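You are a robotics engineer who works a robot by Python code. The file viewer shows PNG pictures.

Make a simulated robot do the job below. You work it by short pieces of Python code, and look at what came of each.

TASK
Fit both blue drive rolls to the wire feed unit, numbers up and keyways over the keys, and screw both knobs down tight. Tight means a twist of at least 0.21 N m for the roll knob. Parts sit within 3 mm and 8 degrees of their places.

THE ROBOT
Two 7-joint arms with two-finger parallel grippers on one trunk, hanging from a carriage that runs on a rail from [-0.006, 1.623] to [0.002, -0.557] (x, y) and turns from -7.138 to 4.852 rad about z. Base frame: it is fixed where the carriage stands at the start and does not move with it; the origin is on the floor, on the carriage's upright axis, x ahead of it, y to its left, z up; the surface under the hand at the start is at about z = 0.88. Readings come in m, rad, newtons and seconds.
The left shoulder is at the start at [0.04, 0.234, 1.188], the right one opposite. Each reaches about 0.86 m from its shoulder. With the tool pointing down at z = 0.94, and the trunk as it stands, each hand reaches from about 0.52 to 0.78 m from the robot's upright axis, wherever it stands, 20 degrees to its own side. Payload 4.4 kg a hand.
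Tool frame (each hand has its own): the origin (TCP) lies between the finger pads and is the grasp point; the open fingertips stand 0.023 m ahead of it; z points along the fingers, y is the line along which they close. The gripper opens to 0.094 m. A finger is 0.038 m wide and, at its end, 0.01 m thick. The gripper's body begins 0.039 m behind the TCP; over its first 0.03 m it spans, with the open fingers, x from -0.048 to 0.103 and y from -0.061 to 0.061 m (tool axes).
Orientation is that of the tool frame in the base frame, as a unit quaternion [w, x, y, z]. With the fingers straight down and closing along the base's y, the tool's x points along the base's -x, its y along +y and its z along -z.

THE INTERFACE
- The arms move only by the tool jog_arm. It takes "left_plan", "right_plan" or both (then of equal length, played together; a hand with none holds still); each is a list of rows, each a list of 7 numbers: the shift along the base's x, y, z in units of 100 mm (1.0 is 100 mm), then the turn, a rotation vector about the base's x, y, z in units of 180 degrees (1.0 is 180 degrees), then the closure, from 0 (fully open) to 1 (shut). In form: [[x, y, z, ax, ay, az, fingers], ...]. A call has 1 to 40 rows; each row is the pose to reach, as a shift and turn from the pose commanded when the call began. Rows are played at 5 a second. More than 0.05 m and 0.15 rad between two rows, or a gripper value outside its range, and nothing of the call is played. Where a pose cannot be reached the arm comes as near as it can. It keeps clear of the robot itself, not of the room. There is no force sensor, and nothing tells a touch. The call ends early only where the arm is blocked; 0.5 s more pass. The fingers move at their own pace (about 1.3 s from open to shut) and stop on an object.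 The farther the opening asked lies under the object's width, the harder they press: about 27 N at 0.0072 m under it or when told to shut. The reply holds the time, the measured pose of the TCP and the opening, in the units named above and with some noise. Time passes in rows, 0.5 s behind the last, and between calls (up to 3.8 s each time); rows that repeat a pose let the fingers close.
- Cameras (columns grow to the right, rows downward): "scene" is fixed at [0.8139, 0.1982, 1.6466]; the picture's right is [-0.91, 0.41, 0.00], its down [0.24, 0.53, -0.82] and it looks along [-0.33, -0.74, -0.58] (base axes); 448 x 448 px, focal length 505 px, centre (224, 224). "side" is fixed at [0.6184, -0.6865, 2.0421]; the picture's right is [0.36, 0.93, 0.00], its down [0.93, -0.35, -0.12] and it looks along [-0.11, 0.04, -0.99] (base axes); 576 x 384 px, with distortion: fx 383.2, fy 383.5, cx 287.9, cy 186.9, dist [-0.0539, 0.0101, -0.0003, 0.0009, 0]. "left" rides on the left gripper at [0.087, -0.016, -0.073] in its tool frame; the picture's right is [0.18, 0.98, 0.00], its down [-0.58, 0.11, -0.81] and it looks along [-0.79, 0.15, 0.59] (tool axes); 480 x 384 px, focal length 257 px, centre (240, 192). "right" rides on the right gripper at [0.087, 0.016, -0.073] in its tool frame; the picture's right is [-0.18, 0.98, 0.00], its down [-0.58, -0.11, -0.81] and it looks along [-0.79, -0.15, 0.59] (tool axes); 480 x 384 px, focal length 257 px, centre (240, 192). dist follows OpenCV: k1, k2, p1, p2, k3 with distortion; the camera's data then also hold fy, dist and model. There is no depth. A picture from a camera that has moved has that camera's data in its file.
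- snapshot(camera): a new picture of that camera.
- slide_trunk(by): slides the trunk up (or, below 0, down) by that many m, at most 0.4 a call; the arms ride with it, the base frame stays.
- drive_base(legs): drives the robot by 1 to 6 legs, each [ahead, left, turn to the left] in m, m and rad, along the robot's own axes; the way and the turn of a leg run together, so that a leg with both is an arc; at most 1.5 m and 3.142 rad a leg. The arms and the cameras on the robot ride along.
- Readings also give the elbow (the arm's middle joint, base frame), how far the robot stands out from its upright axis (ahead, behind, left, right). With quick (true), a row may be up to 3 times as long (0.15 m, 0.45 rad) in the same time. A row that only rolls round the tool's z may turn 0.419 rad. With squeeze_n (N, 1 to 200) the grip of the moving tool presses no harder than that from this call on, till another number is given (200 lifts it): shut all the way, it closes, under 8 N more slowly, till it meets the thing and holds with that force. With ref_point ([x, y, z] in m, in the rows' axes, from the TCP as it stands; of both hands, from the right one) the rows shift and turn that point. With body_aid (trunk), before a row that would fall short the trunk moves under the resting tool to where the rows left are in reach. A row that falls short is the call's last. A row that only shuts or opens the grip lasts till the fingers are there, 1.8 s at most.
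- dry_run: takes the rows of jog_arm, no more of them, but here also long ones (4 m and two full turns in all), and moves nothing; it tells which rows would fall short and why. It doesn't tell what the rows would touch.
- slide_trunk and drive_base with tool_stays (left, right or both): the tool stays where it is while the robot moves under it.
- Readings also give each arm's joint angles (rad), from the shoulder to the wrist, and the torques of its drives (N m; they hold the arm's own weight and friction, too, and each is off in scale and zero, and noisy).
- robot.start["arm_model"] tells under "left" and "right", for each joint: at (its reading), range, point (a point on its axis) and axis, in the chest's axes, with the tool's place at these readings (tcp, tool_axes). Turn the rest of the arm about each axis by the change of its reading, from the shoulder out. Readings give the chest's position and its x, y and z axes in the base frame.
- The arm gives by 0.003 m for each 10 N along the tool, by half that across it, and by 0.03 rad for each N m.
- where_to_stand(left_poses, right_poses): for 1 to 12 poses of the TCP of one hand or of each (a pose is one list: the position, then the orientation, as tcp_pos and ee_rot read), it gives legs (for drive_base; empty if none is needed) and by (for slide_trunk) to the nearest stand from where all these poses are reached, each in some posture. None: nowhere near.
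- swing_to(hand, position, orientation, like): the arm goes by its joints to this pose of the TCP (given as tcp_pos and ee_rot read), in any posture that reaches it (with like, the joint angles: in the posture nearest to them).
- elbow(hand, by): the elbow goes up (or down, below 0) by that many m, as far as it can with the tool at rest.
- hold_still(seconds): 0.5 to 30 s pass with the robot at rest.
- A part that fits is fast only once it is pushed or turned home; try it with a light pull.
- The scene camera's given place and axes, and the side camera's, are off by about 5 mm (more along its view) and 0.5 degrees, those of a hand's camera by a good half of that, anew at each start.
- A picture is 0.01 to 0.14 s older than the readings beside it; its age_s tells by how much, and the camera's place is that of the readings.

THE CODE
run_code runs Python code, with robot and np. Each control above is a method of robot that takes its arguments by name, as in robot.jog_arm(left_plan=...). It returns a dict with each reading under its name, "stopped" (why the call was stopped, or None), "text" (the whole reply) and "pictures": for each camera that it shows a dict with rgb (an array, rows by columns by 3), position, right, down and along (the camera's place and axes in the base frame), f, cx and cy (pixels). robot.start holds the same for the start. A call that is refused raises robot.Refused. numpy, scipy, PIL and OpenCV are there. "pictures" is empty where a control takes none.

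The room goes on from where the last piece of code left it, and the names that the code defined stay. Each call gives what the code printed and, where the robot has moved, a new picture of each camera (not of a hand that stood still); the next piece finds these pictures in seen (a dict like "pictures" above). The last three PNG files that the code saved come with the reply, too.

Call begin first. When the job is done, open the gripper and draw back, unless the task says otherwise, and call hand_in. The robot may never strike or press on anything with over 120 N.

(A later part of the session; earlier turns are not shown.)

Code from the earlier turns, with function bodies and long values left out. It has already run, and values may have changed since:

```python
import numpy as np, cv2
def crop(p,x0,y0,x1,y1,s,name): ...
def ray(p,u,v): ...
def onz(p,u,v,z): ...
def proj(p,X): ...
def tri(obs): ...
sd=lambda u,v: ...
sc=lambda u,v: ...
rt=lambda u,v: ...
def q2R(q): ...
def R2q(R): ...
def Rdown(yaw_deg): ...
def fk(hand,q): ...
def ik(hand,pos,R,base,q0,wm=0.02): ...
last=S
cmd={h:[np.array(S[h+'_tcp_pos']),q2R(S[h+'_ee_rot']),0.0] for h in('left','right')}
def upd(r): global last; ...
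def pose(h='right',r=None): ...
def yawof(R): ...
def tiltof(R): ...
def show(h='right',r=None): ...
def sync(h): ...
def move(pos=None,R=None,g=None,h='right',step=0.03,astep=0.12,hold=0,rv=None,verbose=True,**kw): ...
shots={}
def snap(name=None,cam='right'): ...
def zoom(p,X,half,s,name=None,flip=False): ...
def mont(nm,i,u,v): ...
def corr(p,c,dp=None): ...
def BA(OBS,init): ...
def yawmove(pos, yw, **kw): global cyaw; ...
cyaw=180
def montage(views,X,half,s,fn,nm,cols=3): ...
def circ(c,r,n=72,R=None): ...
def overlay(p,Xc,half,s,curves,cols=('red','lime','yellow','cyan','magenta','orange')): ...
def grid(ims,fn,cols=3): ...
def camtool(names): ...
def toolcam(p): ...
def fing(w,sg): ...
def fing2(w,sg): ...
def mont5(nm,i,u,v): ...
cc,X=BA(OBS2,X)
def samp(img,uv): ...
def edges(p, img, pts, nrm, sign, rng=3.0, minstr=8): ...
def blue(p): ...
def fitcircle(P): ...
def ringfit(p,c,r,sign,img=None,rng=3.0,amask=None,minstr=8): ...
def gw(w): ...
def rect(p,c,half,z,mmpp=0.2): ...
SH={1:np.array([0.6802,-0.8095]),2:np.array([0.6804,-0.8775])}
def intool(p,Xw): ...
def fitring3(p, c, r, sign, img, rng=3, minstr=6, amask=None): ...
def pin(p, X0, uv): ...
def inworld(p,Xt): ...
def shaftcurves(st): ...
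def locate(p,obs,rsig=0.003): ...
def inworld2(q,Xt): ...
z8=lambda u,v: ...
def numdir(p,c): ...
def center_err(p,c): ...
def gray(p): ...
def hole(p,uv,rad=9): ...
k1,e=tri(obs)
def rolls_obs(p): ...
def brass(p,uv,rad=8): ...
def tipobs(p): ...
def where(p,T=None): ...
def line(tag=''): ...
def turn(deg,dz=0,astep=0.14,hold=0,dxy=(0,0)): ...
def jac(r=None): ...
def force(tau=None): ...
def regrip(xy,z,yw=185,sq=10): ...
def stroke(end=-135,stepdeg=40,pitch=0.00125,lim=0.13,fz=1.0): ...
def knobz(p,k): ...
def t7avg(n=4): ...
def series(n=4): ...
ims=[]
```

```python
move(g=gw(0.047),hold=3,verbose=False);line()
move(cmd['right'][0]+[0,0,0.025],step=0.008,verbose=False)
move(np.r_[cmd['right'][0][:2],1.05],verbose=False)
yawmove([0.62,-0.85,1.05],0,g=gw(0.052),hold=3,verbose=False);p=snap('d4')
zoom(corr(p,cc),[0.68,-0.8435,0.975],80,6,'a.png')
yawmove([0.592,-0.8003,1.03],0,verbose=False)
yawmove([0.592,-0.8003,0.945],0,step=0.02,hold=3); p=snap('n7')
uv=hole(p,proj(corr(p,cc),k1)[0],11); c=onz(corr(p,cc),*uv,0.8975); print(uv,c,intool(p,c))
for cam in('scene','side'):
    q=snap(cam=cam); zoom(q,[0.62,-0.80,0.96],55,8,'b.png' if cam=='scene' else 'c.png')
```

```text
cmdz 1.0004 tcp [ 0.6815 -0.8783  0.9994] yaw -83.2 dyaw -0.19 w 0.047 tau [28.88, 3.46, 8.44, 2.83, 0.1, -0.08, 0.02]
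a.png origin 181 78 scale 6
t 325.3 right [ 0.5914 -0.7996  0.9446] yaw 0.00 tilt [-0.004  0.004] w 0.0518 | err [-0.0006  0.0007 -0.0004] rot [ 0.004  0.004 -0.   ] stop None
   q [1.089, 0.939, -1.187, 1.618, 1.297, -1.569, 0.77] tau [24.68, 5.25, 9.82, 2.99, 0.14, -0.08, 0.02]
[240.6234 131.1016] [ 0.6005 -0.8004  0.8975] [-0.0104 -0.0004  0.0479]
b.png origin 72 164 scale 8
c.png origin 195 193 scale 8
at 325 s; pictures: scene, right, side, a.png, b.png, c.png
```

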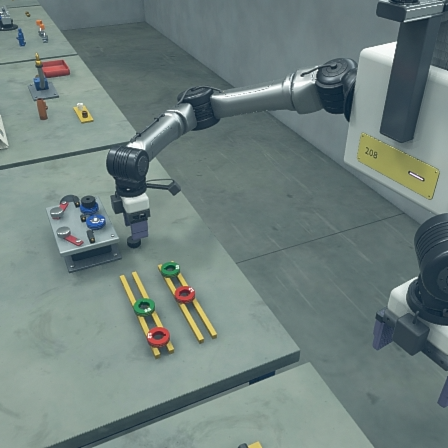

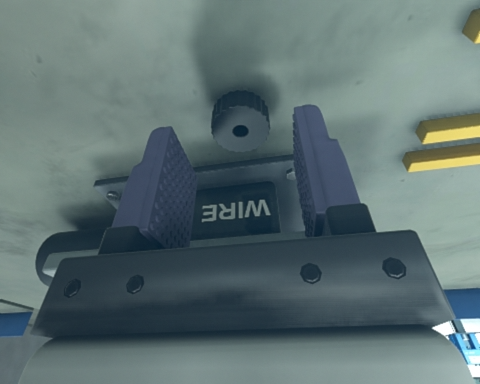

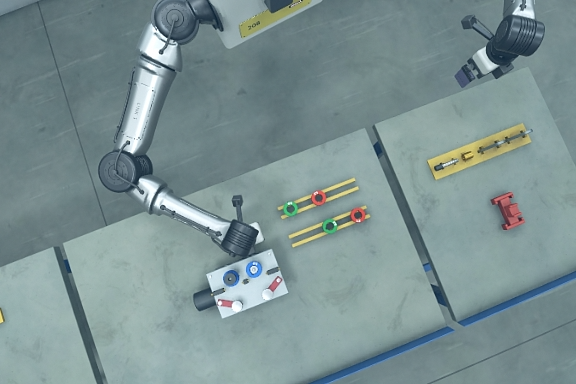

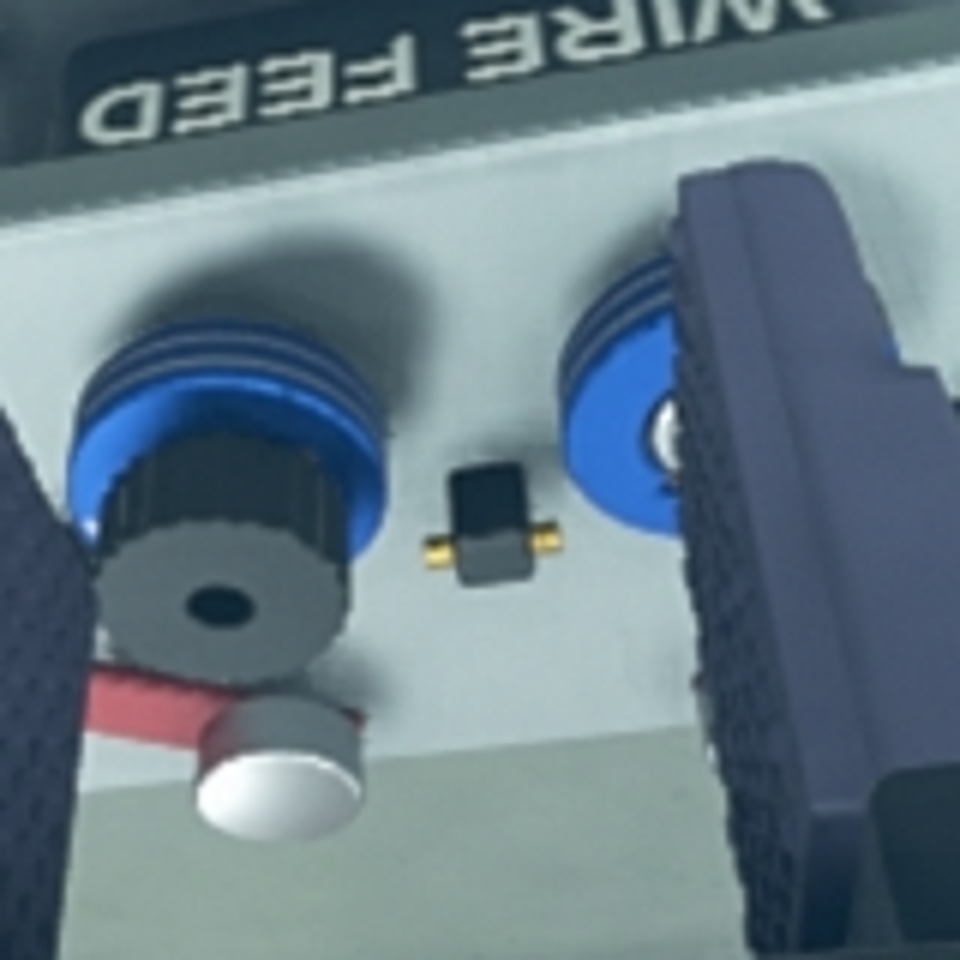

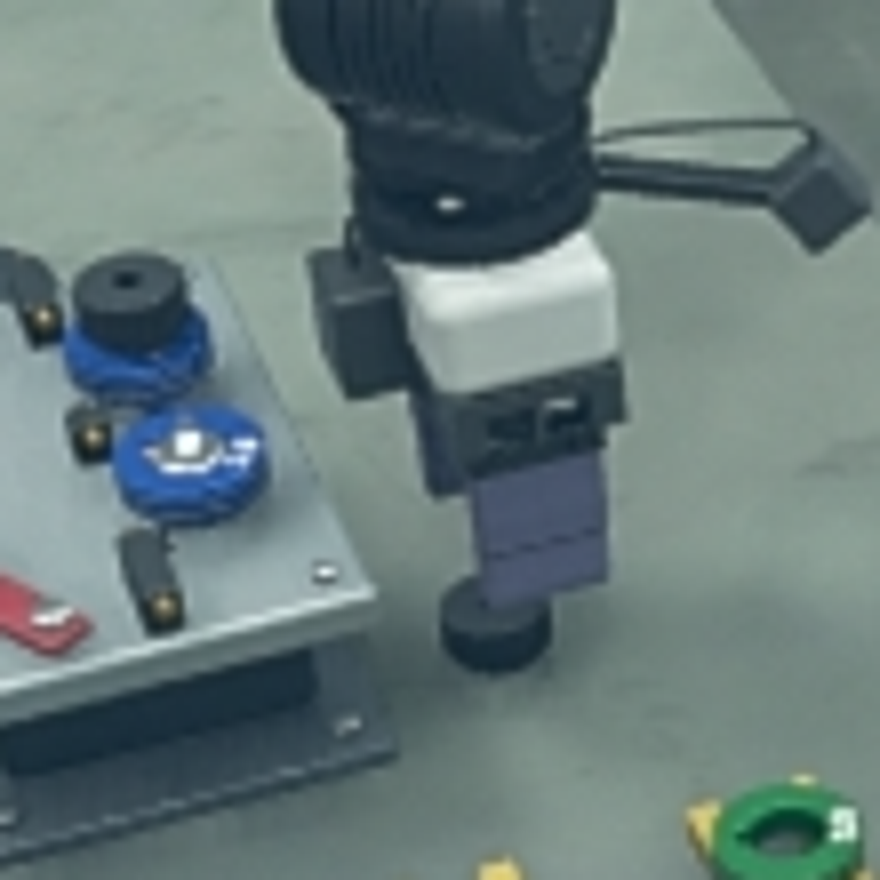

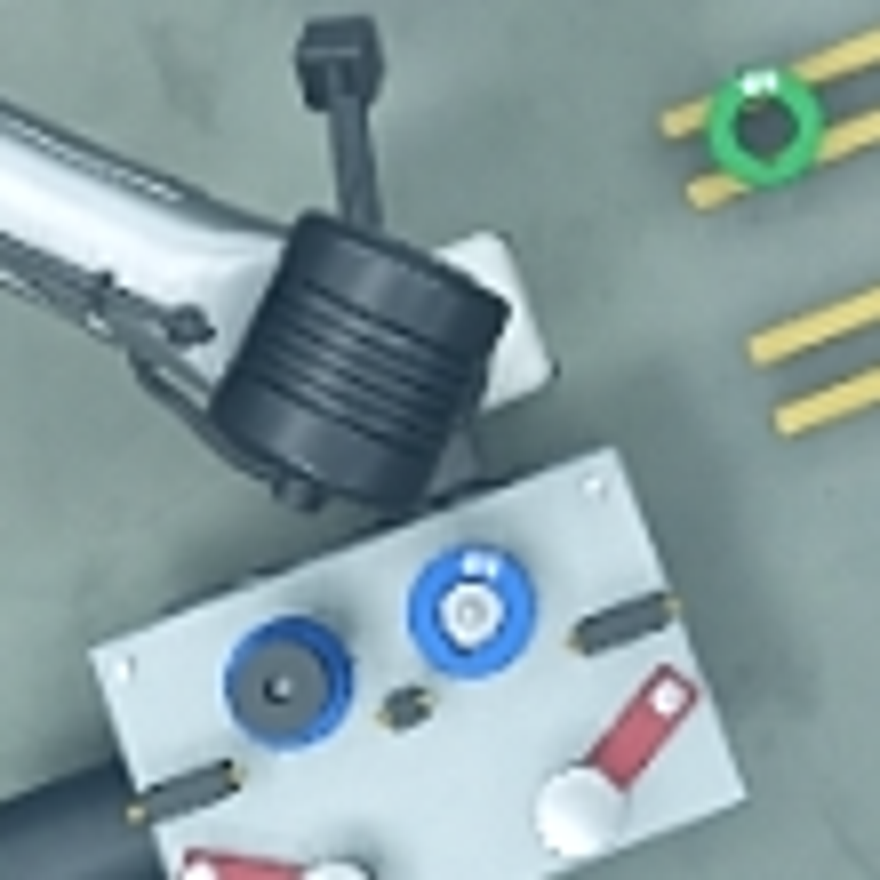

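```python
q=snap(cam='scene');t,R=pose()
W=lambda v:t+R.apply(v)
w=last['right_width']
ft=np.array([W([0.019,w/2+0.01,0.023]),W([-0.019,w/2+0.01,0.023])]);print((proj(q,ft)-[72,164])*8)
off=np.array([(608+488)/2,(582+605)/2])/8+[72,164]-proj(q,ft).mean(0);print(off)
for yb in(0.012,0.016,0.02):
    for zb in(-0.04,-0.05,-0.06,-0.07): print(yb,zb,((proj(q,W([-0.048,yb,zb]))[0]+off-[72,164])*8).round(0),end=' | ')
    print()
```

```text
[[644.2215 568.0528]
 [521.7669 599.5149]]
[-4.3743  1.2145]
0.012 -0.04 [344. 416.] | 0.012 -0.05 [340. 387.] | 0.012 -0.06 [336. 358.] | 0.012 -0.07 [331. 329.] | 
0.016 -0.04 [348. 423.] | 0.016 -0.05 [344. 394.] | 0.016 -0.06 [339. 365.] | 0.016 -0.07 [335. 336.] | 
0.02 -0.04 [352. 430.] | 0.02 -0.05 [347. 401.] | 0.02 -0.06 [343. 372.] | 0.02 -0.07 [338. 343.] |
at 325 s; pictures: none, as the robot has not moved
```

```python
yawmove([0.5935,-0.8008,0.92],0,step=0.008,hold=1,verbose=False);line()
yawmove([0.5935,-0.8008,0.9075],0,step=0.005,hold=2,verbose=False);line()
move(g=gw(0.037),hold=1,verbose=False)
move(g=1.0,hold=4,verbose=False);line()
assert 0.03<last['right_width']<0.036
move(cmd['right'][0]+[-0.002,0,0.005],step=0.003,verbose=False)
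move(cmd['right'][0]+[-0.023,0,0],step=0.008,verbose=False)
move(cmd['right'][0]+[0,0,-0.005],step=0.002,hold=2,verbose=False);line()
move(g=gw(0.05),hold=3,verbose=False);line()
p=snap('n8'); uv=hole(p,proj(corr(p,cc),[0.575,-0.8003,0.8975])[0],11); c=onz(corr(p,cc),*uv,0.8975); print(uv,c,intool(p,c),onz(toolcam(p),*uv,0.0104))
zoom(p,[235,160],60,8,'a.png');
```

```text
cmdz 0.9200 tcp [ 0.5924 -0.8005  0.9201] yaw 0.0 dyaw -0.00 w 0.0518 tau [24.54, 4.71, 9.45, 2.4, 0.05, -0.04, -0.01]
 cmdz 0.9075 tcp [ 0.5923 -0.8005  0.9079] yaw 0.0 dyaw -0.00 w 0.0518 tau [25.38, 4.97, 9.65, 3.09, 0.18, -0.14, 0.02]
 cmdz 0.9075 tcp [ 0.5921 -0.7999  0.9087] yaw 0.0 dyaw -0.00 w 0.0326 tau [24.93, 5.39, 9.22, 2.74, 0.08, -0.13, 0.03]
 cmdz 0.9075 tcp [ 0.5659 -0.7989  0.9072] yaw 0.0 dyaw -0.00 w 0.0326 tau [23.56, 5.94, 9.4, 3.14, 0.11, -0.11, 0.02]
 cmdz 0.9075 tcp [ 0.5659 -0.7989  0.9072] yaw 0.0 dyaw -0.00 w 0.0498 tau [23.41, 5.65, 9.41, 2.85, 0.11, -0.11, 0.05]
[241.5859 177.8676] [ 0.5742 -0.7998  0.8975] [-0.0074  0.0003  0.0104] [-0.0074  0.0003  0.0104]
a.png origin 175 100 scale 8
at 335 s; pictures: scene, right, side, a.png
```

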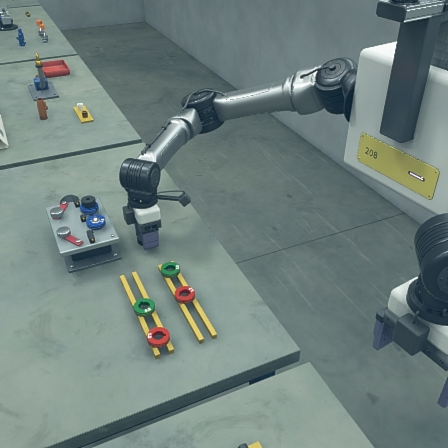

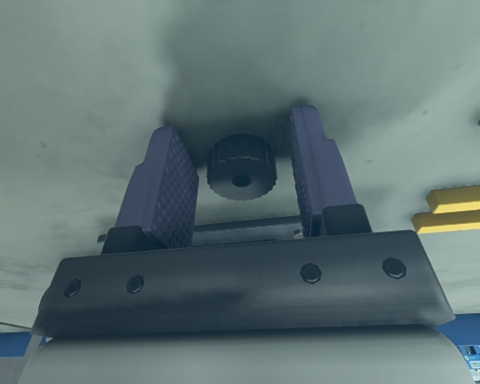

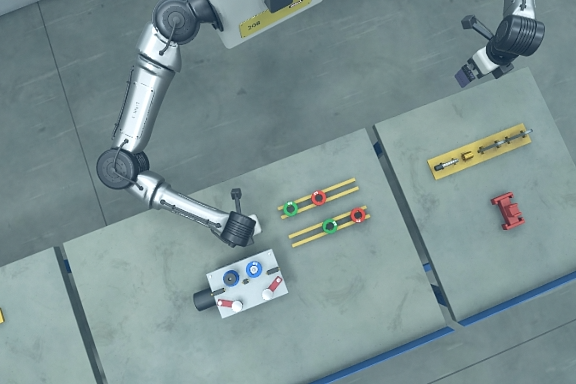

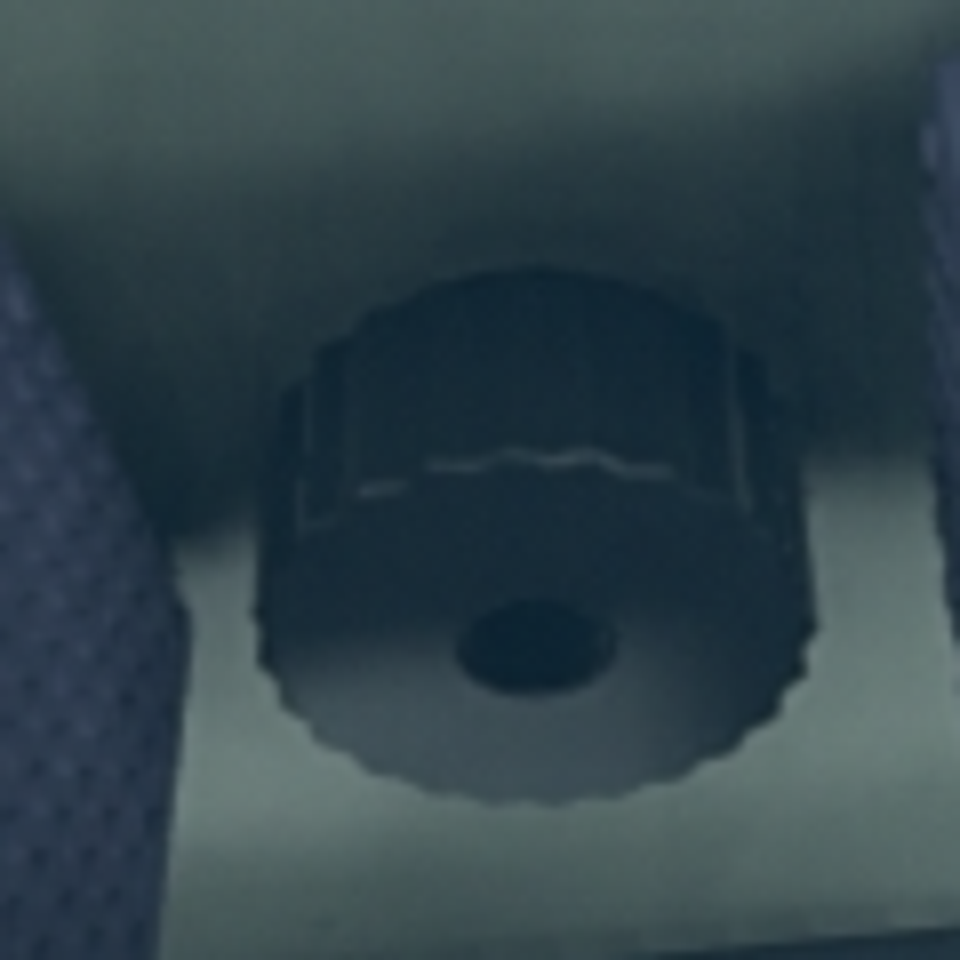

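```python
v=onz(toolcam(shots['n8']),175+538/8,100+648/8,0.0104);print(v)
move(cmd['right'][0]+[-v[0],v[1],0],step=0.004,hold=2,verbose=False);line()
move(g=gw(0.037),hold=1,verbose=False)
move(g=1.0,hold=4,verbose=False);line()
assert 0.03<last['right_width']<0.036
p=snap('n9');print('tcp at grip',inworld(p,[0,0,0]))
move(cmd['right'][0]+[-0.003,0,0.025],step=0.008,verbose=False)
move(np.r_[cmd['right'][0][:2],1.055],verbose=False)
yawmove([0.62,-0.81,1.055],90,verbose=False)
yawmove([0.6812,-0.8105,1.045],188,hold=3); p=snap('p0')
uvk=hole(p,(238,167),11);print(uvk,[onz(toolcam(p),*uvk,z) for z in(0.0095,0.0104,0.0113)])
zoom(p,[235,130],75,7,'a.png');
```

```text
[-0.0098  0.0002  0.0104]
 cmdz 0.9075 tcp [ 0.5759 -0.7996  0.9086] yaw 0.0 dyaw -0.00 w 0.0498 tau [23.88, 5.68, 9.59, 3.26, 0.06, -0.04, 0.05]
 cmdz 0.9075 tcp [ 0.5759 -0.7996  0.9085] yaw 0.0 dyaw -0.00 w 0.0328 tau [24.04, 5.59, 9.61, 2.77, 0.13, -0.1, -0.01]
tcp at grip [ 0.576  -0.8007  0.9085]
t 347.8 right [ 0.6798 -0.8094  1.0445] yaw -172.32 tilt [-0.002  -0.0001] w 0.0328 | err [-0.0014  0.0011 -0.0005] rot [-0.0001  0.002  -0.0056] stop None
   q [1.382, 0.789, -1.274, 1.237, 1.393, -1.684, -2.712] tau [29.67, 1.84, 9.03, 2.16, 0.06, -0.08, 0.06]
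[238.0301 167.7471] [array([0.001 , 0.0001, 0.0095]), array([ 0.    , -0.0001,  0.0104]), array([-0.001 , -0.0002,  0.0113])]
a.png origin 160 55 scale 7
at 348 s; pictures: scene, right, side, a.png
```

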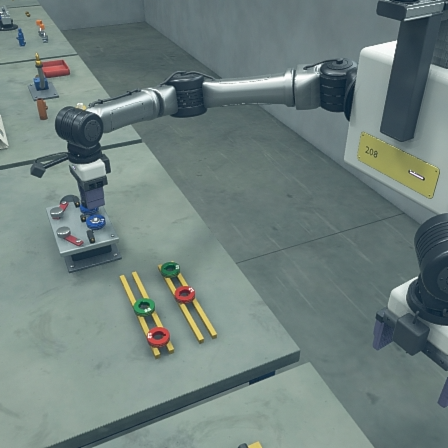

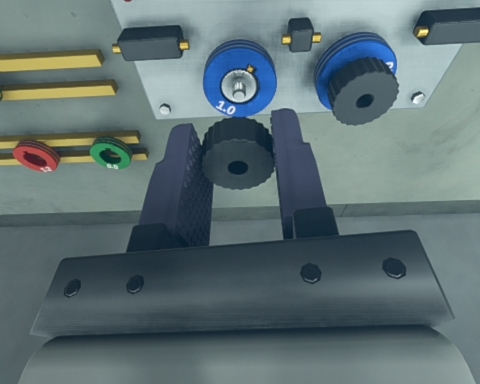

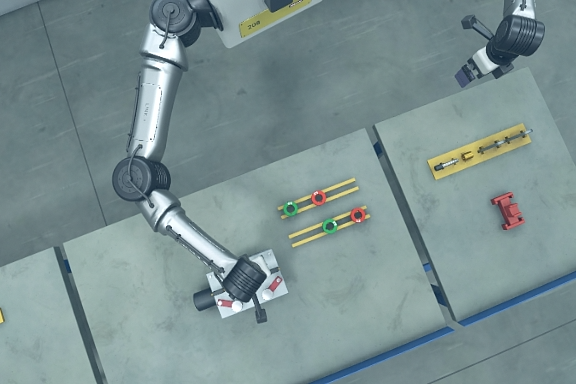

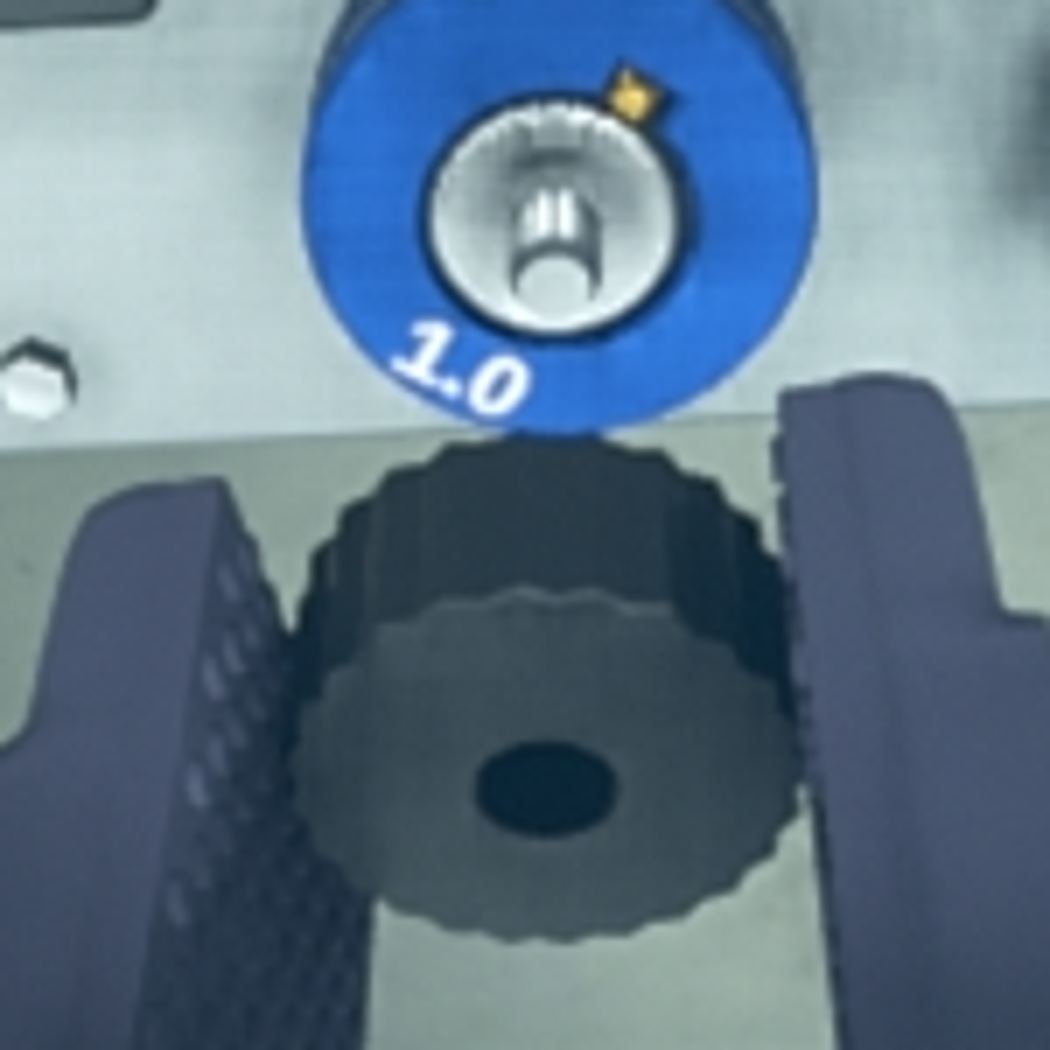

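```python
KT=np.array([0.0005,0.0,0.0099])
w,n=where(shots['p0']);print(w,n)
q=locate(shots['p0'],[(X['st1'],np.array([160+555/7,55+285/7])),(X['k1'],np.array([160+634/7,55+97/7]))]);print(inworld2(q,KT))
move(np.r_[cmd['right'][0][:2]+SH[1]-w[:2],1.0125],step=0.005,hold=3,verbose=False);line()
for i in range(4):
    p=snap('p1');w,n=where(p);d=SH[1]-w[:2];print(w,n,d)
    if np.abs(d).max()<0.0004: break
    move(cmd['right'][0]+np.r_[d*0.7,0],hold=2,verbose=False);line()
TAU0=np.mean([upd(robot.hold_still(seconds=0.5))['right_joint torques'] for i in range(4)],0);print(TAU0)
TAU0[4:]=[0.06,-0.09,0.045]
for i in range(10):
    move(cmd['right'][0]+[0,0,-0.001],hold=1,verbose=False);p=snap('p2');line(str(where(p))+' F'+str(force().round(1)))
    if force()[2]>3.5: break
zoom(p,[235,140],60,8,'a.png');
```

```text
[ 0.6793 -0.8081  1.0351] 4
shift mm [0.4 0.4 0.5] rot [ 0.0007 -0.0005  0.0001] res [-0.01  0.33 -0.02 -0.32]
[ 0.68   -0.8086  1.0359]
 cmdz 1.0125 tcp [ 0.6804 -0.8122  1.0125] yaw -172.4 dyaw -0.43 w 0.0328 tau [31.03, 2.14, 9.15, 2.16, 0.08, -0.1, 0.02]
[ 0.6799 -0.8099  1.0031] 4 [0.0003 0.0004]
 cmdz 1.0125 tcp [ 0.6805 -0.8123  1.0127] yaw -172.4 dyaw -0.43 w 0.0328 tau [30.53, 2.16, 9.1, 2.01, 0.06, -0.09, 0.03]
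[ 0.6799 -0.81    1.0033] 4 [0.0003 0.0005]
 cmdz 1.0125 tcp [ 0.68   -0.8107  1.0126] yaw -172.4 dyaw -0.43 w 0.0328 tau [30.58, 1.98, 9.2, 1.94, 0.05, -0.07, 0.03]
[ 0.6803 -0.809   1.0032] 4 [-0.0001 -0.0005]
 cmdz 1.0125 tcp [ 0.68   -0.8107  1.0127] yaw -172.4 dyaw -0.43 w 0.0328 tau [30.08, 2.25, 8.89, 2.14, 0.04, -0.11, 0.04]
[ 0.6803 -0.8091  1.0032] 4 [-0.0001 -0.0004]
 cmdz 1.0125 tcp [ 0.6823 -0.8123  1.0129] yaw -172.4 dyaw -0.43 w 0.0328 tau [30.84, 1.99, 9.11, 2.3, 0.05, -0.08, 0.01]
[30.3575  2.0625  9.1175  1.955   0.06   -0.085   0.0275]
(array([ 0.6813, -0.8096,  1.0025]), 4) F[-0.4 -0.2  0.7 -0. ] cmdz 1.0115 tcp [ 0.6814 -0.8102  1.0132] yaw -172.4 dyaw -0.43 w 0.0328 tau [30.15, 1.78, 8.85, 2.04, 0.03, -0.01, 0.03]
(array([ 0.6811, -0.8095,  1.0009]), 4) F[-0.3 -0.   0.6 -0. ] cmdz 1.0105 tcp [ 0.6822 -0.8098  1.0111] yaw -172.4 dyaw -0.43 w 0.0328 tau [30.17, 1.95, 8.92, 1.88, 0.04, -0.04, 0.02]
(array([ 0.6808, -0.8103,  0.9997]), 4) F[-0.1 -0.1  0.2 -0. ] cmdz 1.0095 tcp [ 0.6812 -0.8112  1.0106] yaw -172.4 dyaw -0.43 w 0.0328 tau [30.25, 2.69, 9.02, 2.48, 0.06, -0.05, 0.01]
(array([ 0.6807, -0.8104,  0.999 ]), 4) F[-0.  -0.2  1.5 -0. ] cmdz 1.0085 tcp [ 0.6815 -0.8123  1.0104] yaw -172.4 dyaw -0.43 w 0.0328 tau [29.74, 1.67, 8.49, 1.97, 0.09, -0.07, 0.01]
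(array([ 0.6808, -0.8104,  0.9989]), 4) F[-0.5 -0.   3.4 -0. ] cmdz 1.0075 tcp [ 0.6815 -0.8123  1.0104] yaw -172.3 dyaw -0.32 w 0.0328 tau [28.1, 1.72, 8.31, 1.84, 0.0, -0.01, 0.0]
(array([ 0.6808, -0.8105,  0.9989]), 4) F[-1.5  0.2  5.9 -0. ] cmdz 1.0065 tcp [ 0.6816 -0.8124  1.0104] yaw -172.3 dyaw -0.32 w 0.0328 tau [26.75, 1.78, 7.71, 1.47, -0.14, 0.11, 0.04]
a.png origin 175 80 scale 8
at 358 s; pictures: scene, right, side, a.png
```

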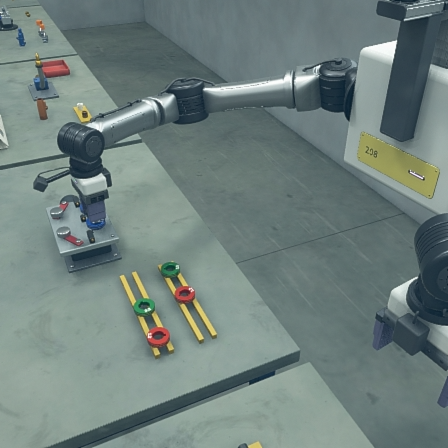

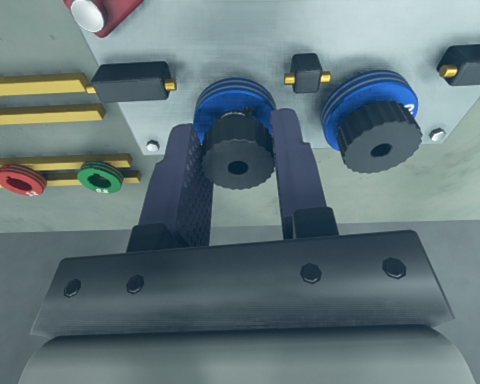

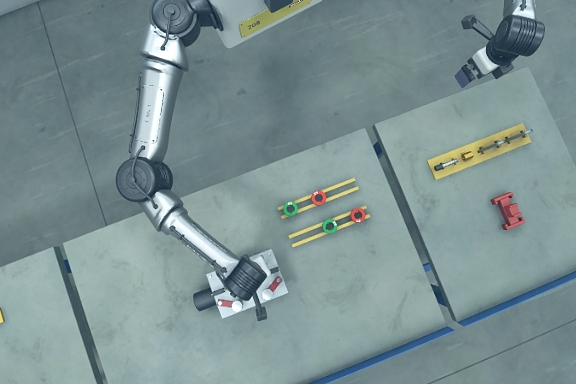

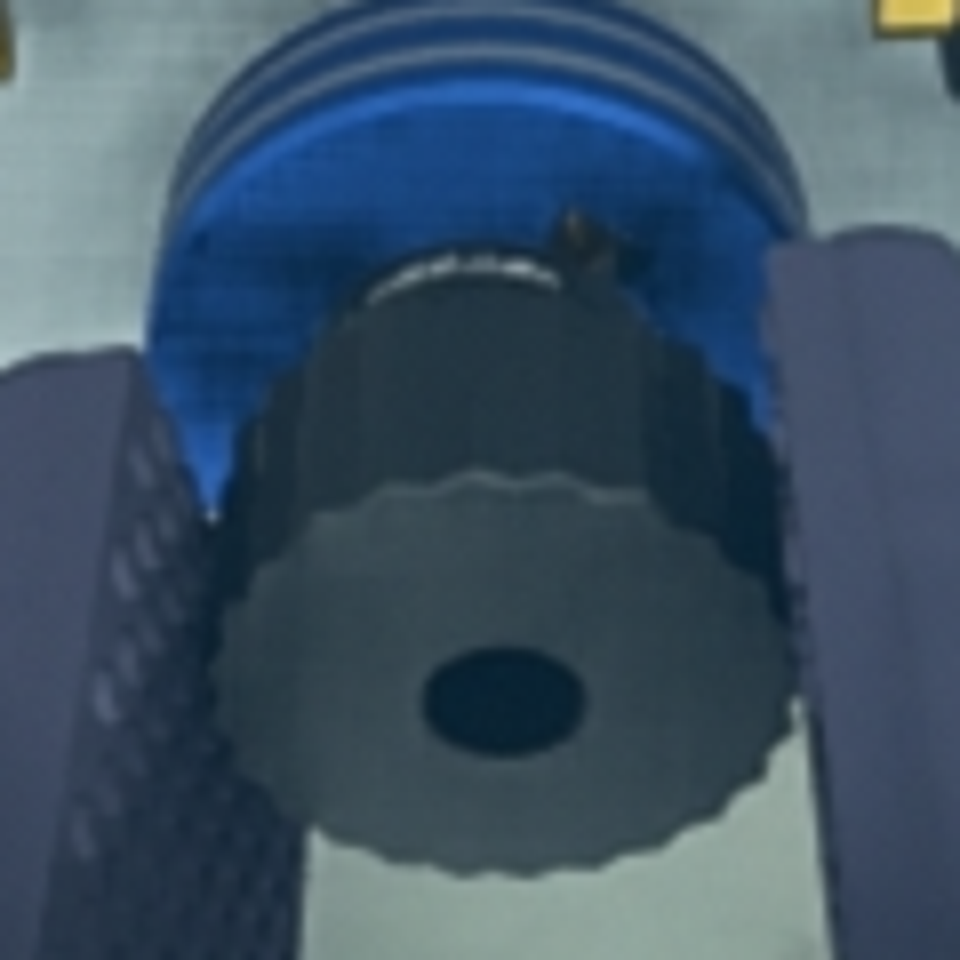

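```python
move(cmd['right'][0]+[0,0,0.0007],hold=0,verbose=False)
for i in range(3):
    move(cmd['right'][0]+[-0.0004,0.0005,0],hold=1,verbose=False);p=snap('p2');w,n=where(p);line(str(w)+' F'+str(force().round(1)))
    if w[2]<0.9978: break
```

```text
[ 0.6808 -0.8105  0.9989] F[ 0.4 -0.7  5.6 -0. ] cmdz 1.0072 tcp [ 0.6815 -0.8123  1.0104] yaw -172.4 dyaw -0.43 w 0.0328 tau [26.53, 2.14, 7.61, 2.07, 0.2, -0.07, 0.03]
[ 0.6796 -0.8088  0.9973] F[-0.2 -0.3  0.6 -0. ] cmdz 1.0072 tcp [ 0.6804 -0.8115  1.0078] yaw -172.4 dyaw -0.43 w 0.0328 tau [29.67, 2.67, 9.2, 2.21, 0.09, -0.01, 0.01]
at 359 s; pictures: scene, side
```

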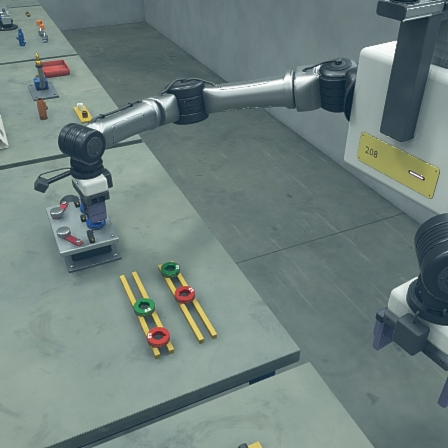

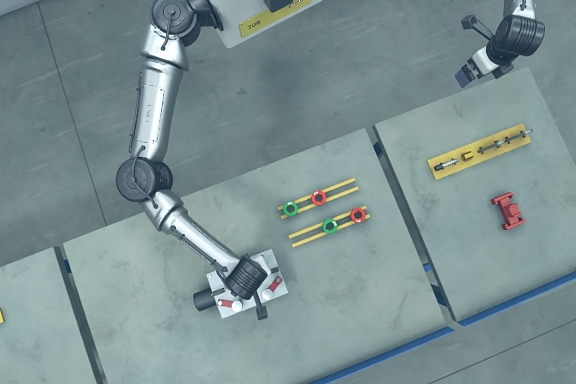

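```python
for i in range(5):
    move(cmd['right'][0]+[0,0,-0.001],hold=1,verbose=False);p=snap('p2');line(str(where(p))+' F'+str(force().round(1)))
    if force()[2]>3.0: break
print(knobz(p,1))
done=stroke(end=-130,stepdeg=30,fz=4.0,lim=0.2)
p=snap('p3');print(done,knobz(p,1),last['right_joint angles'])
if not done:
    for i in range(5):
        move(cmd['right'][0]+[0,0,0.001],hold=1,verbose=False);p=snap('p4');line(str(where(p))+' F'+str(force().round(1)))
        if force()[2]<-4: break
```

```text
(array([ 0.6794, -0.809 ,  0.9961]), 4) F[-0.3  0.1  0.1 -0. ] cmdz 1.0062 tcp [ 0.68   -0.8109  1.0058] yaw -172.4 dyaw -0.43 w 0.0327 tau [30.23, 2.47, 9.17, 1.86, 0.03, -0.05, 0.01]
(array([ 0.6792, -0.8088,  0.9953]), 4) F[-0.8  0.9  1.1 -0. ] cmdz 1.0052 tcp [ 0.6789 -0.8103  1.0049] yaw -172.4 dyaw -0.43 w 0.0327 tau [29.37, 2.39, 9.13, 1.66, -0.18, -0.06, 0.04]
(array([ 0.6792, -0.8088,  0.9953]), 4) F[-0.9  0.5  3.8 -0. ] cmdz 1.0042 tcp [ 0.6789 -0.8103  1.0049] yaw -172.4 dyaw -0.43 w 0.0327 tau [28.4, 2.78, 7.91, 1.5, -0.08, 0.02, 0.02]
[ 0.6802 -0.8089  0.996 ]
yaw 158 cmd [ 0.6815 -0.8109  1.0041] z 1.0059 F [-2.8  1.4  4.8] t7 0.01 w 0.0327 
yaw 128 cmd [ 0.6813 -0.8108  1.0041] z 1.0057 F [-0.5  1.7  5.7] t7 0.04 w 0.0327 
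yaw 98 cmd [ 0.6812 -0.8107  1.0042] z 1.0063 F [0.6 2.4 4.2] t7 -0.02 w 0.0327 
yaw 68 cmd [ 0.6813 -0.8105  1.0042] z 1.0051 F [2.9 2.5 5.9] t7 0.04 w 0.0327 
yaw 38 cmd [ 0.6815 -0.8103  1.0043] z 1.0045 F [3.1 1.3 3. ] t7 0.01 w 0.0327 
yaw 8 cmd [ 0.6818 -0.8102  1.0041] z 1.0053 F [4.6 0.1 2.1] t7 0.04 w 0.0327 
yaw -22 cmd [ 0.6821 -0.8102  1.0037] z 1.0048 F [ 3.2 -0.9  5.2] t7 -0.07 w 0.0327 
yaw -52 cmd [ 0.6824 -0.8102  1.0038] z 1.0047 F [ 0.8 -2.3  3.4] t7 0.04 w 0.0327 
yaw -82 cmd [ 0.6824 -0.8104  1.0036] z 1.0041 F [ 0.  -3.   3.9] t7 0.04 w 0.0327 
yaw -112 cmd [ 0.6824 -0.8106  1.0035] z 1.0045 F [-2.3 -3.5  4.3] t7 -0.00 w 0.0327 
yaw -130 cmd [ 0.6823 -0.8109  1.0034] z 1.0044 F [-1.7 -2.5  4.4] t7 -0.02 w 0.0327 
False [ 0.6794 -0.8085  0.9944] [1.119, 0.705, -0.881, 1.222, 1.107, -1.794, 2.765]
(array([ 0.6794, -0.8086,  0.9944]), 4) F[-1.  -1.6 -0.  -0.1] cmdz 1.0044 tcp [ 0.6806 -0.8118  1.0045] yaw -130.3 dyaw -0.31 w 0.0327 tau [31.49, 2.54, 7.87, 4.05, 0.16, 0.23, -0.03]
(array([ 0.6793, -0.8086,  0.9943]), 4) F[-1.  -1.6 -0.3 -0. ] cmdz 1.0054 tcp [ 0.6806 -0.8118  1.0045] yaw -130.3 dyaw -0.31 w 0.0327 tau [31.57, 2.52, 8.12, 3.72, 0.17, 0.22, 0.03]
(array([ 0.6794, -0.8086,  0.9944]), 4) F[ 0.8 -2.4 -4.8 -0.1] cmdz 1.0064 tcp [ 0.6805 -0.8118  1.0045] yaw -130.3 dyaw -0.31 w 0.0327 tau [33.91, 2.46, 9.03, 5.06, 0.43, 0.01, -0.03]
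at 375 s; pictures: scene, right, side
```

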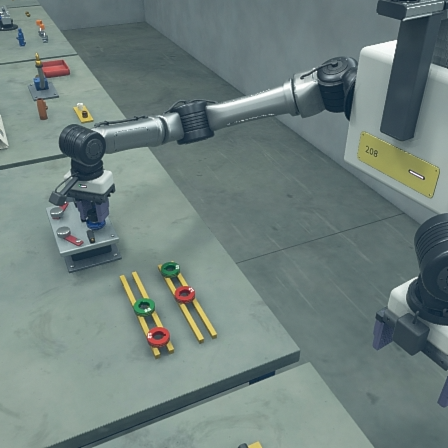

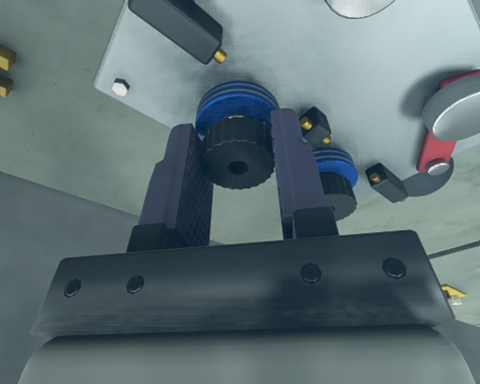

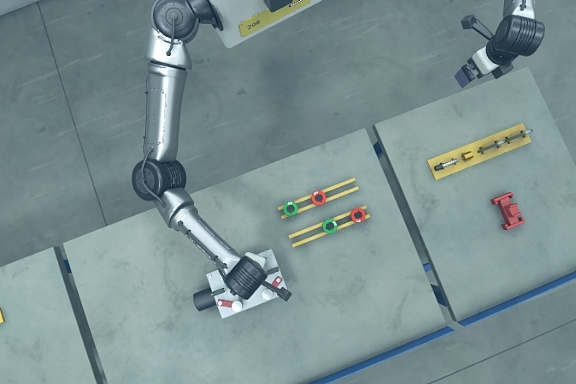

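```python
def regrip(xy,z,yw=188,sq=10):
    global TAU0
    move(g=gw(0.046),hold=2,verbose=False)
    assert last['right_width']>0.043,last['right_width']
    yawmove(np.r_[xy,z],yw,astep=0.149,hold=2,verbose=False)
    p=snap('rg');TAU0=np.mean([upd(robot.hold_still(seconds=0.5))['right_joint torques'] for i in range(2)],0);TAU0[4:]=[0.06,-0.09,0.045]
    print('open: hole px',hole(p,(238,167),11),'q',last['right_joint angles'],'elbow',last['right_elbow'])
    move(g=1.0,hold=0,verbose=False,squeeze_n=sq); move(hold=2,verbose=False)
    line('gripped F'+str(force().round(1)))
move(cmd['right'][0]+[0,0,-0.0016],hold=1,verbose=False)
z=1.0043
for s_ in range(4):
    regrip([0.6817,-0.8106],z); print('knob',knobz(shots['rg'],1))
    done=stroke(end=-130,stepdeg=32)
    p=snap('p3');print(done,cyaw,knobz(p,1)); z-=0.0011
    if done: break
zoom(p,[235,140],60,8,'a.png');
```

```text
open: hole px [238.4719 167.5516] q [1.332, 0.784, -1.295, 1.222, 1.374, -1.616, -2.719] elbow [0.3865, -0.956, 1.1603]
gripped F[-0.4 -0.3  0.6  0. ] cmdz 1.0043 tcp [ 0.6802 -0.8092  1.0053] yaw -172.2 dyaw -0.20 w 0.0332 tau [29.91, 2.06, 8.93, 2.01, 0.08, 0.0, 0.05]
knob [ 0.6802 -0.8088  0.995 ]
yaw 156 cmd [ 0.6817 -0.8106  1.0041] z 1.0052 F [ 0.3  0.6 -0. ] t7 -0.00 w 0.0332 
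yaw 124 cmd [ 0.6817 -0.8106  1.0039] z 1.0046 F [0.4 2.2 3.5] t7 0.04 w 0.0332 
yaw 92 cmd [ 0.6817 -0.8104  1.0041] z 1.0044 F [0.6 1.4 0.6] t7 0.06 w 0.0331 
yaw 60 cmd [ 0.6818 -0.8103  1.004 ] z 1.0043 F [2.7 0.  0.2] t7 -0.00 w 0.0331 
yaw 28 cmd [ 0.682  -0.8103  1.0037] z 1.0039 F [3.6 0.9 0.3] t7 -0.07 w 0.0331 
yaw -4 cmd [ 0.6823 -0.8102  1.0035] z 1.0039 F [ 2.6 -0.9  0.1] t7 -0.00 w 0.0331 
yaw -36 cmd [ 0.6825 -0.8103  1.0033] z 1.0037 F [-0.7 -0.6  4. ] t7 0.03 w 0.0331 
yaw -68 cmd [ 0.6824 -0.8103  1.0036] z 1.0030 F [-1.1 -1.6  3.8] t7 0.06 w 0.0331 
yaw -100 cmd [ 0.6824 -0.8104  1.0039] z 1.0029 F [ 0.2 -2.2 -2.6] t7 -0.07 w 0.0331 
yaw -130 cmd [ 0.6824 -0.8106  1.0033] z 1.0040 F [-1.  -2.4  0.3] t7 0.03 w 0.0331 
False -130 [ 0.6793 -0.8084  0.9935]
open: hole px [238.7408 168.6946] q [1.325, 0.782, -1.29, 1.22, 1.37, -1.614, -2.724] elbow [0.3857, -0.9547, 1.1575]
gripped F[ 0.1 -0.2 -0.3  0. ] cmdz 1.0032 tcp [ 0.6804 -0.8111  1.0041] yaw -172.1 dyaw -0.09 w 0.033 tau [30.21, 2.31, 8.99, 2.12, 0.09, -0.08, 0.06]
knob [ 0.6802 -0.8088  0.9938]
yaw 156 cmd [ 0.6817 -0.8106  1.0029] z 1.0040 F [-0.3 -0.2  0.7] t7 -0.02 w 0.033 
yaw 124 cmd [ 0.6817 -0.8106  1.0027] z 1.0039 F [ 0.5  1.1 -0.6] t7 -0.02 w 0.033 
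yaw 92 cmd [ 0.6817 -0.8105  1.0024] z 1.0027 F [2.8 1.5 0.4] t7 0.04 w 0.033 
yaw 60 cmd [ 0.6819 -0.8104  1.0022] z 1.0026 F [ 2.8 -0.8  2.5] t7 -0.02 w 0.033 
yaw 28 cmd [ 0.6822 -0.8105  1.0023] z 1.0032 F [ 3.1 -1.7 -0.5] t7 0.01 w 0.0329 
yaw -4 cmd [ 0.6824 -0.8106  1.0019] z 1.0031 F [ 2.8 -1.3 -0.4] t7 0.07 w 0.0329 
yaw -36 cmd [ 0.6826 -0.8107  1.0016] z 1.0024 F [ 2.9 -0.4 -0.3] t7 0.06 w 0.0329 
yaw -68 cmd [ 0.6829 -0.8108  1.0013] z 1.0023 F [ 2.1 -0.9  2.9] t7 0.01 w 0.0329 
yaw -100 cmd [ 0.683  -0.8108  1.0015] z 1.0022 F [-0.5 -0.7  3.6] t7 0.03 w 0.0329 
yaw -130 cmd [ 0.683  -0.8109  1.0018] z 1.0017 F [-0.2 -1.7  0.3] t7 0.07 w 0.0329 
False -130 [ 0.6792 -0.8083  0.9923]
open: hole px [238.6732 167.8696] q [1.354, 0.789, -1.316, 1.227, 1.391, -1.616, -2.717] elbow [0.3883, -0.9568, 1.1563]
gripped F[-0.2 -0.  -0.2 -0.1] cmdz 1.0021 tcp [ 0.6805 -0.8115  1.0032] yaw -172.1 dyaw -0.09 w 0.0333 tau [30.2, 1.84, 9.09, 1.79, 0.07, -0.06, -0.03]
knob [ 0.6802 -0.8088  0.9927]
yaw 156 cmd [ 0.6817 -0.8106  1.0018] z 1.0030 F [-2.5  0.9  0.6] t7 0.04 w 0.0333 
yaw 124 cmd [ 0.6815 -0.8105  1.0016] z 1.0029 F [-1.   0.5  2.8] t7 -0.06 w 0.0333 
yaw 92 cmd [ 0.6814 -0.8105  1.0018] z 1.0016 F [ 2.9 -0.2 -0.6] t7 0.04 w 0.0333 
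yaw 60 cmd [ 0.6816 -0.8105  1.0014] z 1.0014 F [2.8 1.1 2.4] t7 -0.00 w 0.0334 
yaw 28 cmd [ 0.6819 -0.8104  1.0015] z 1.0013 F [ 5.8 -0.7 -0.1] t7 0.01 w 0.0334 
yaw -4 cmd [ 0.6823 -0.8105  1.0013] z 1.0021 F [ 2.5 -1.4  0.1] t7 -0.01 w 0.0334 
yaw -36 cmd [ 0.6825 -0.8106  1.001 ] z 1.0020 F [ 2.3 -1.5  2.3] t7 -0.01 w 0.0334 
yaw -68 cmd [ 0.6827 -0.8107  1.0011] z 1.0008 F [ 2.  -1.5  2.8] t7 -0.01 w 0.0335 
yaw -100 cmd [ 0.6829 -0.8108  1.0013] z 1.0007 F [ 0.4 -0.4  0.1] t7 -0.00 w 0.0335 
yaw -130 cmd [ 0.6829 -0.8109  1.001 ] z 1.0020 F [ 0.5 -0.2 -0.1] t7 0.01 w 0.0335 
False -130 [ 0.6793 -0.8084  0.9911]
open: hole px [239.3734 169.4745] q [1.358, 0.789, -1.321, 1.225, 1.398, -1.614, -2.716] elbow [0.3895, -0.9578, 1.1549]
gripped F[-0.2 -0.   0.1  0. ] cmdz 1.0010 tcp [ 0.6804 -0.8105  1.0006] yaw -172.2 dyaw -0.20 w 0.0323 tau [29.89, 2.41, 9.02, 2.23, 0.03, -0.04, 0.08]
knob [ 0.6802 -0.8089  0.9916]
yaw 156 cmd [ 0.6817 -0.8106  1.0007] z 1.0005 F [-0.1  0.4  0.2] t7 0.01 w 0.0323 
yaw 124 cmd [ 0.6817 -0.8106  1.0005] z 1.0004 F [ 1.2  1.9 -0.5] t7 -0.01 w 0.0323 
yaw 92 cmd [ 0.6818 -0.8104  1.0002] z 0.9999 F [ 4.2  1.5 -1.3] t7 0.01 w 0.0323 
yaw 60 cmd [ 0.6821 -0.8103  0.9997] z 0.9998 F [ 3.9  0.7 -0.4] t7 0.04 w 0.0323 
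yaw 28 cmd [ 0.6824 -0.8102  0.9994] z 1.0002 F [ 2.1 -1.1  2.1] t7 0.03 w 0.0323 
yaw -4 cmd [ 0.6826 -0.8103  0.9994] z 0.9999 F [ 1.4 -1.   2.9] t7 0.14 w 0.0331 
Traceback (most recent call last):
  File "code62", line 16, in <module>
    p=snap('p3');print(done,cyaw,knobz(p,1)); z-=0.0011
                                 ~~~~~^^^^^
  File "code50", line 3, in knobz
    with contextlib.redirect_stdout(io.StringIO()): q=locate(p,tipobs(p))
                                                      ~~~~~~^^^^^^^^^^^^^
  File "code22", line 10, in locate
    s=least_squares(f,np.zeros(6),x_scale=0.001);q=mk(s.x)
  File "code22", line 9, in f
    q=mk(x); return np.r_[np.concatenate([(proj(q,Xw)[0]-uv)/0.3 for Xw,uv in obs]),x[:3]/0.001,x[3:]/rsig]
                          ~~~~~~~~~~~~~~^^^^^^^^^^^^^^^^^^^^^^^^^^^^^^^^^^^^^^^^^^^
ValueError: need at least one array to concatenate
at 476 s; pictures: scene, right, side
```

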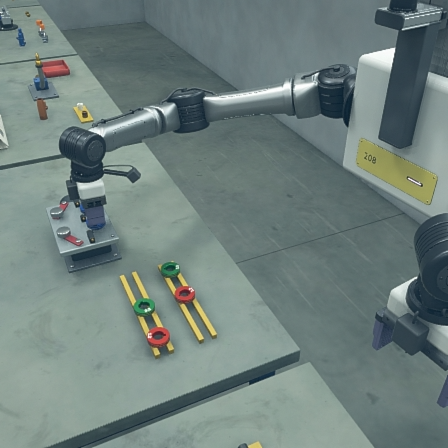

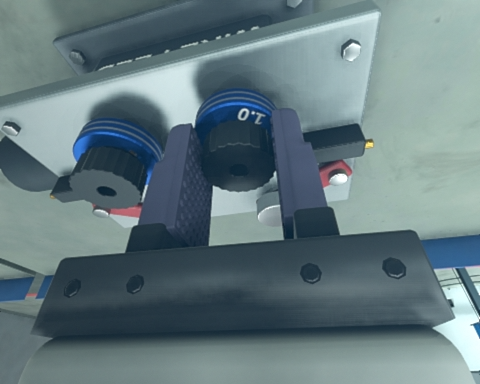

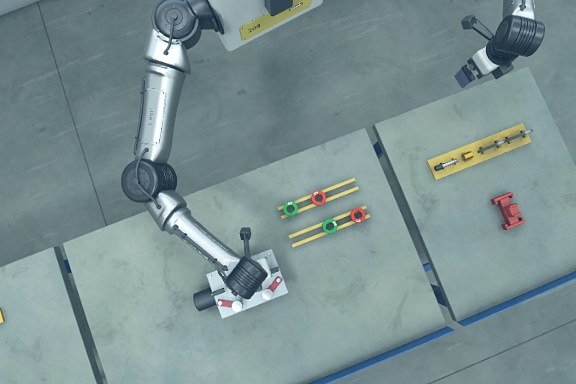

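```python
move(g=1.0,hold=4,verbose=False,squeeze_n=200);line()
ims=[];hi=0
for i in range(16):
    F=force();turn(-6,hold=0,dxy=np.clip(F[:2]*0.00005,-0.0003,0.0003));s,y=series(2);print(cyaw,s,y,force().round(1),last['right_width']);p=snap('t')
    ims.append(zoom(p,[238,152],42,4)[0].point(lambda t:min(255,int(255*(t/120)**0.8))))
    hi+=s[0]>0.38
    if hi>=3: break
grid(ims,'a.png',4)
```

```text
cmdz 0.9994 tcp [ 0.6798 -0.8096  0.9999] yaw -4.0 dyaw -0.01 w 0.0323 tau [28.03, 2.33, 7.68, 2.41, -0.01, -0.04, 0.11]
-10 [0.225 0.205] [0.6  0.48] [-1.  -2.1  3.7  0.2] 0.0323
-16 [0.255 0.225] [0.37 0.37] [-1.3 -1.8  4.1  0.2] 0.0323
-22 [0.215 0.215] [0.32 0.21] [-1.1 -1.8  3.1  0.2] 0.0323
-28 [0.315 0.215] [0.59 0.34] [-1.  -1.9  3.6  0.2] 0.0323
-34 [0.285 0.275] [0.54 0.28] [-0.6 -2.   1.3  0.3] 0.0323
-40 [0.305 0.235] [0.85 0.59] [-1.6 -0.9  3.3  0.2] 0.0323
-46 [0.335 0.275] [0.72 0.46] [ 3.4 -1.1  0.2  0.3] 0.0325
-52 [0.285 0.215] [0.82 0.56] [0.8 1.5 3.2 0.2] 0.0326
-58 [0.215 0.175] [0.46 0.36] [ 0.8 -0.  -0.4  0.2] 0.0329
-64 [0.145 0.115] [ 0.24 -0.01] [-0.4 -0.5 -0.1  0.1] 0.0325
-70 [0.305 0.185] [0.78 0.36] [0.7 0.4 0.1 0.2] 0.032
-76 [0.375 0.275] [0.95 0.54] [ 1.5  0.4 -0.4  0.3] 0.032
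-82 [0.385 0.295] [0.67 0.44] [ 0.2 -0.   0.   0.3] 0.032
-88 [0.435 0.325] [1.08 0.75] [ 1.4  2.1 -0.   0.3] 0.032
-94 [0.435 0.335] [1.08 0.68] [1.3 1.5 0.7 0.3] 0.032
at 492 s; pictures: scene, right, side, a.png
```

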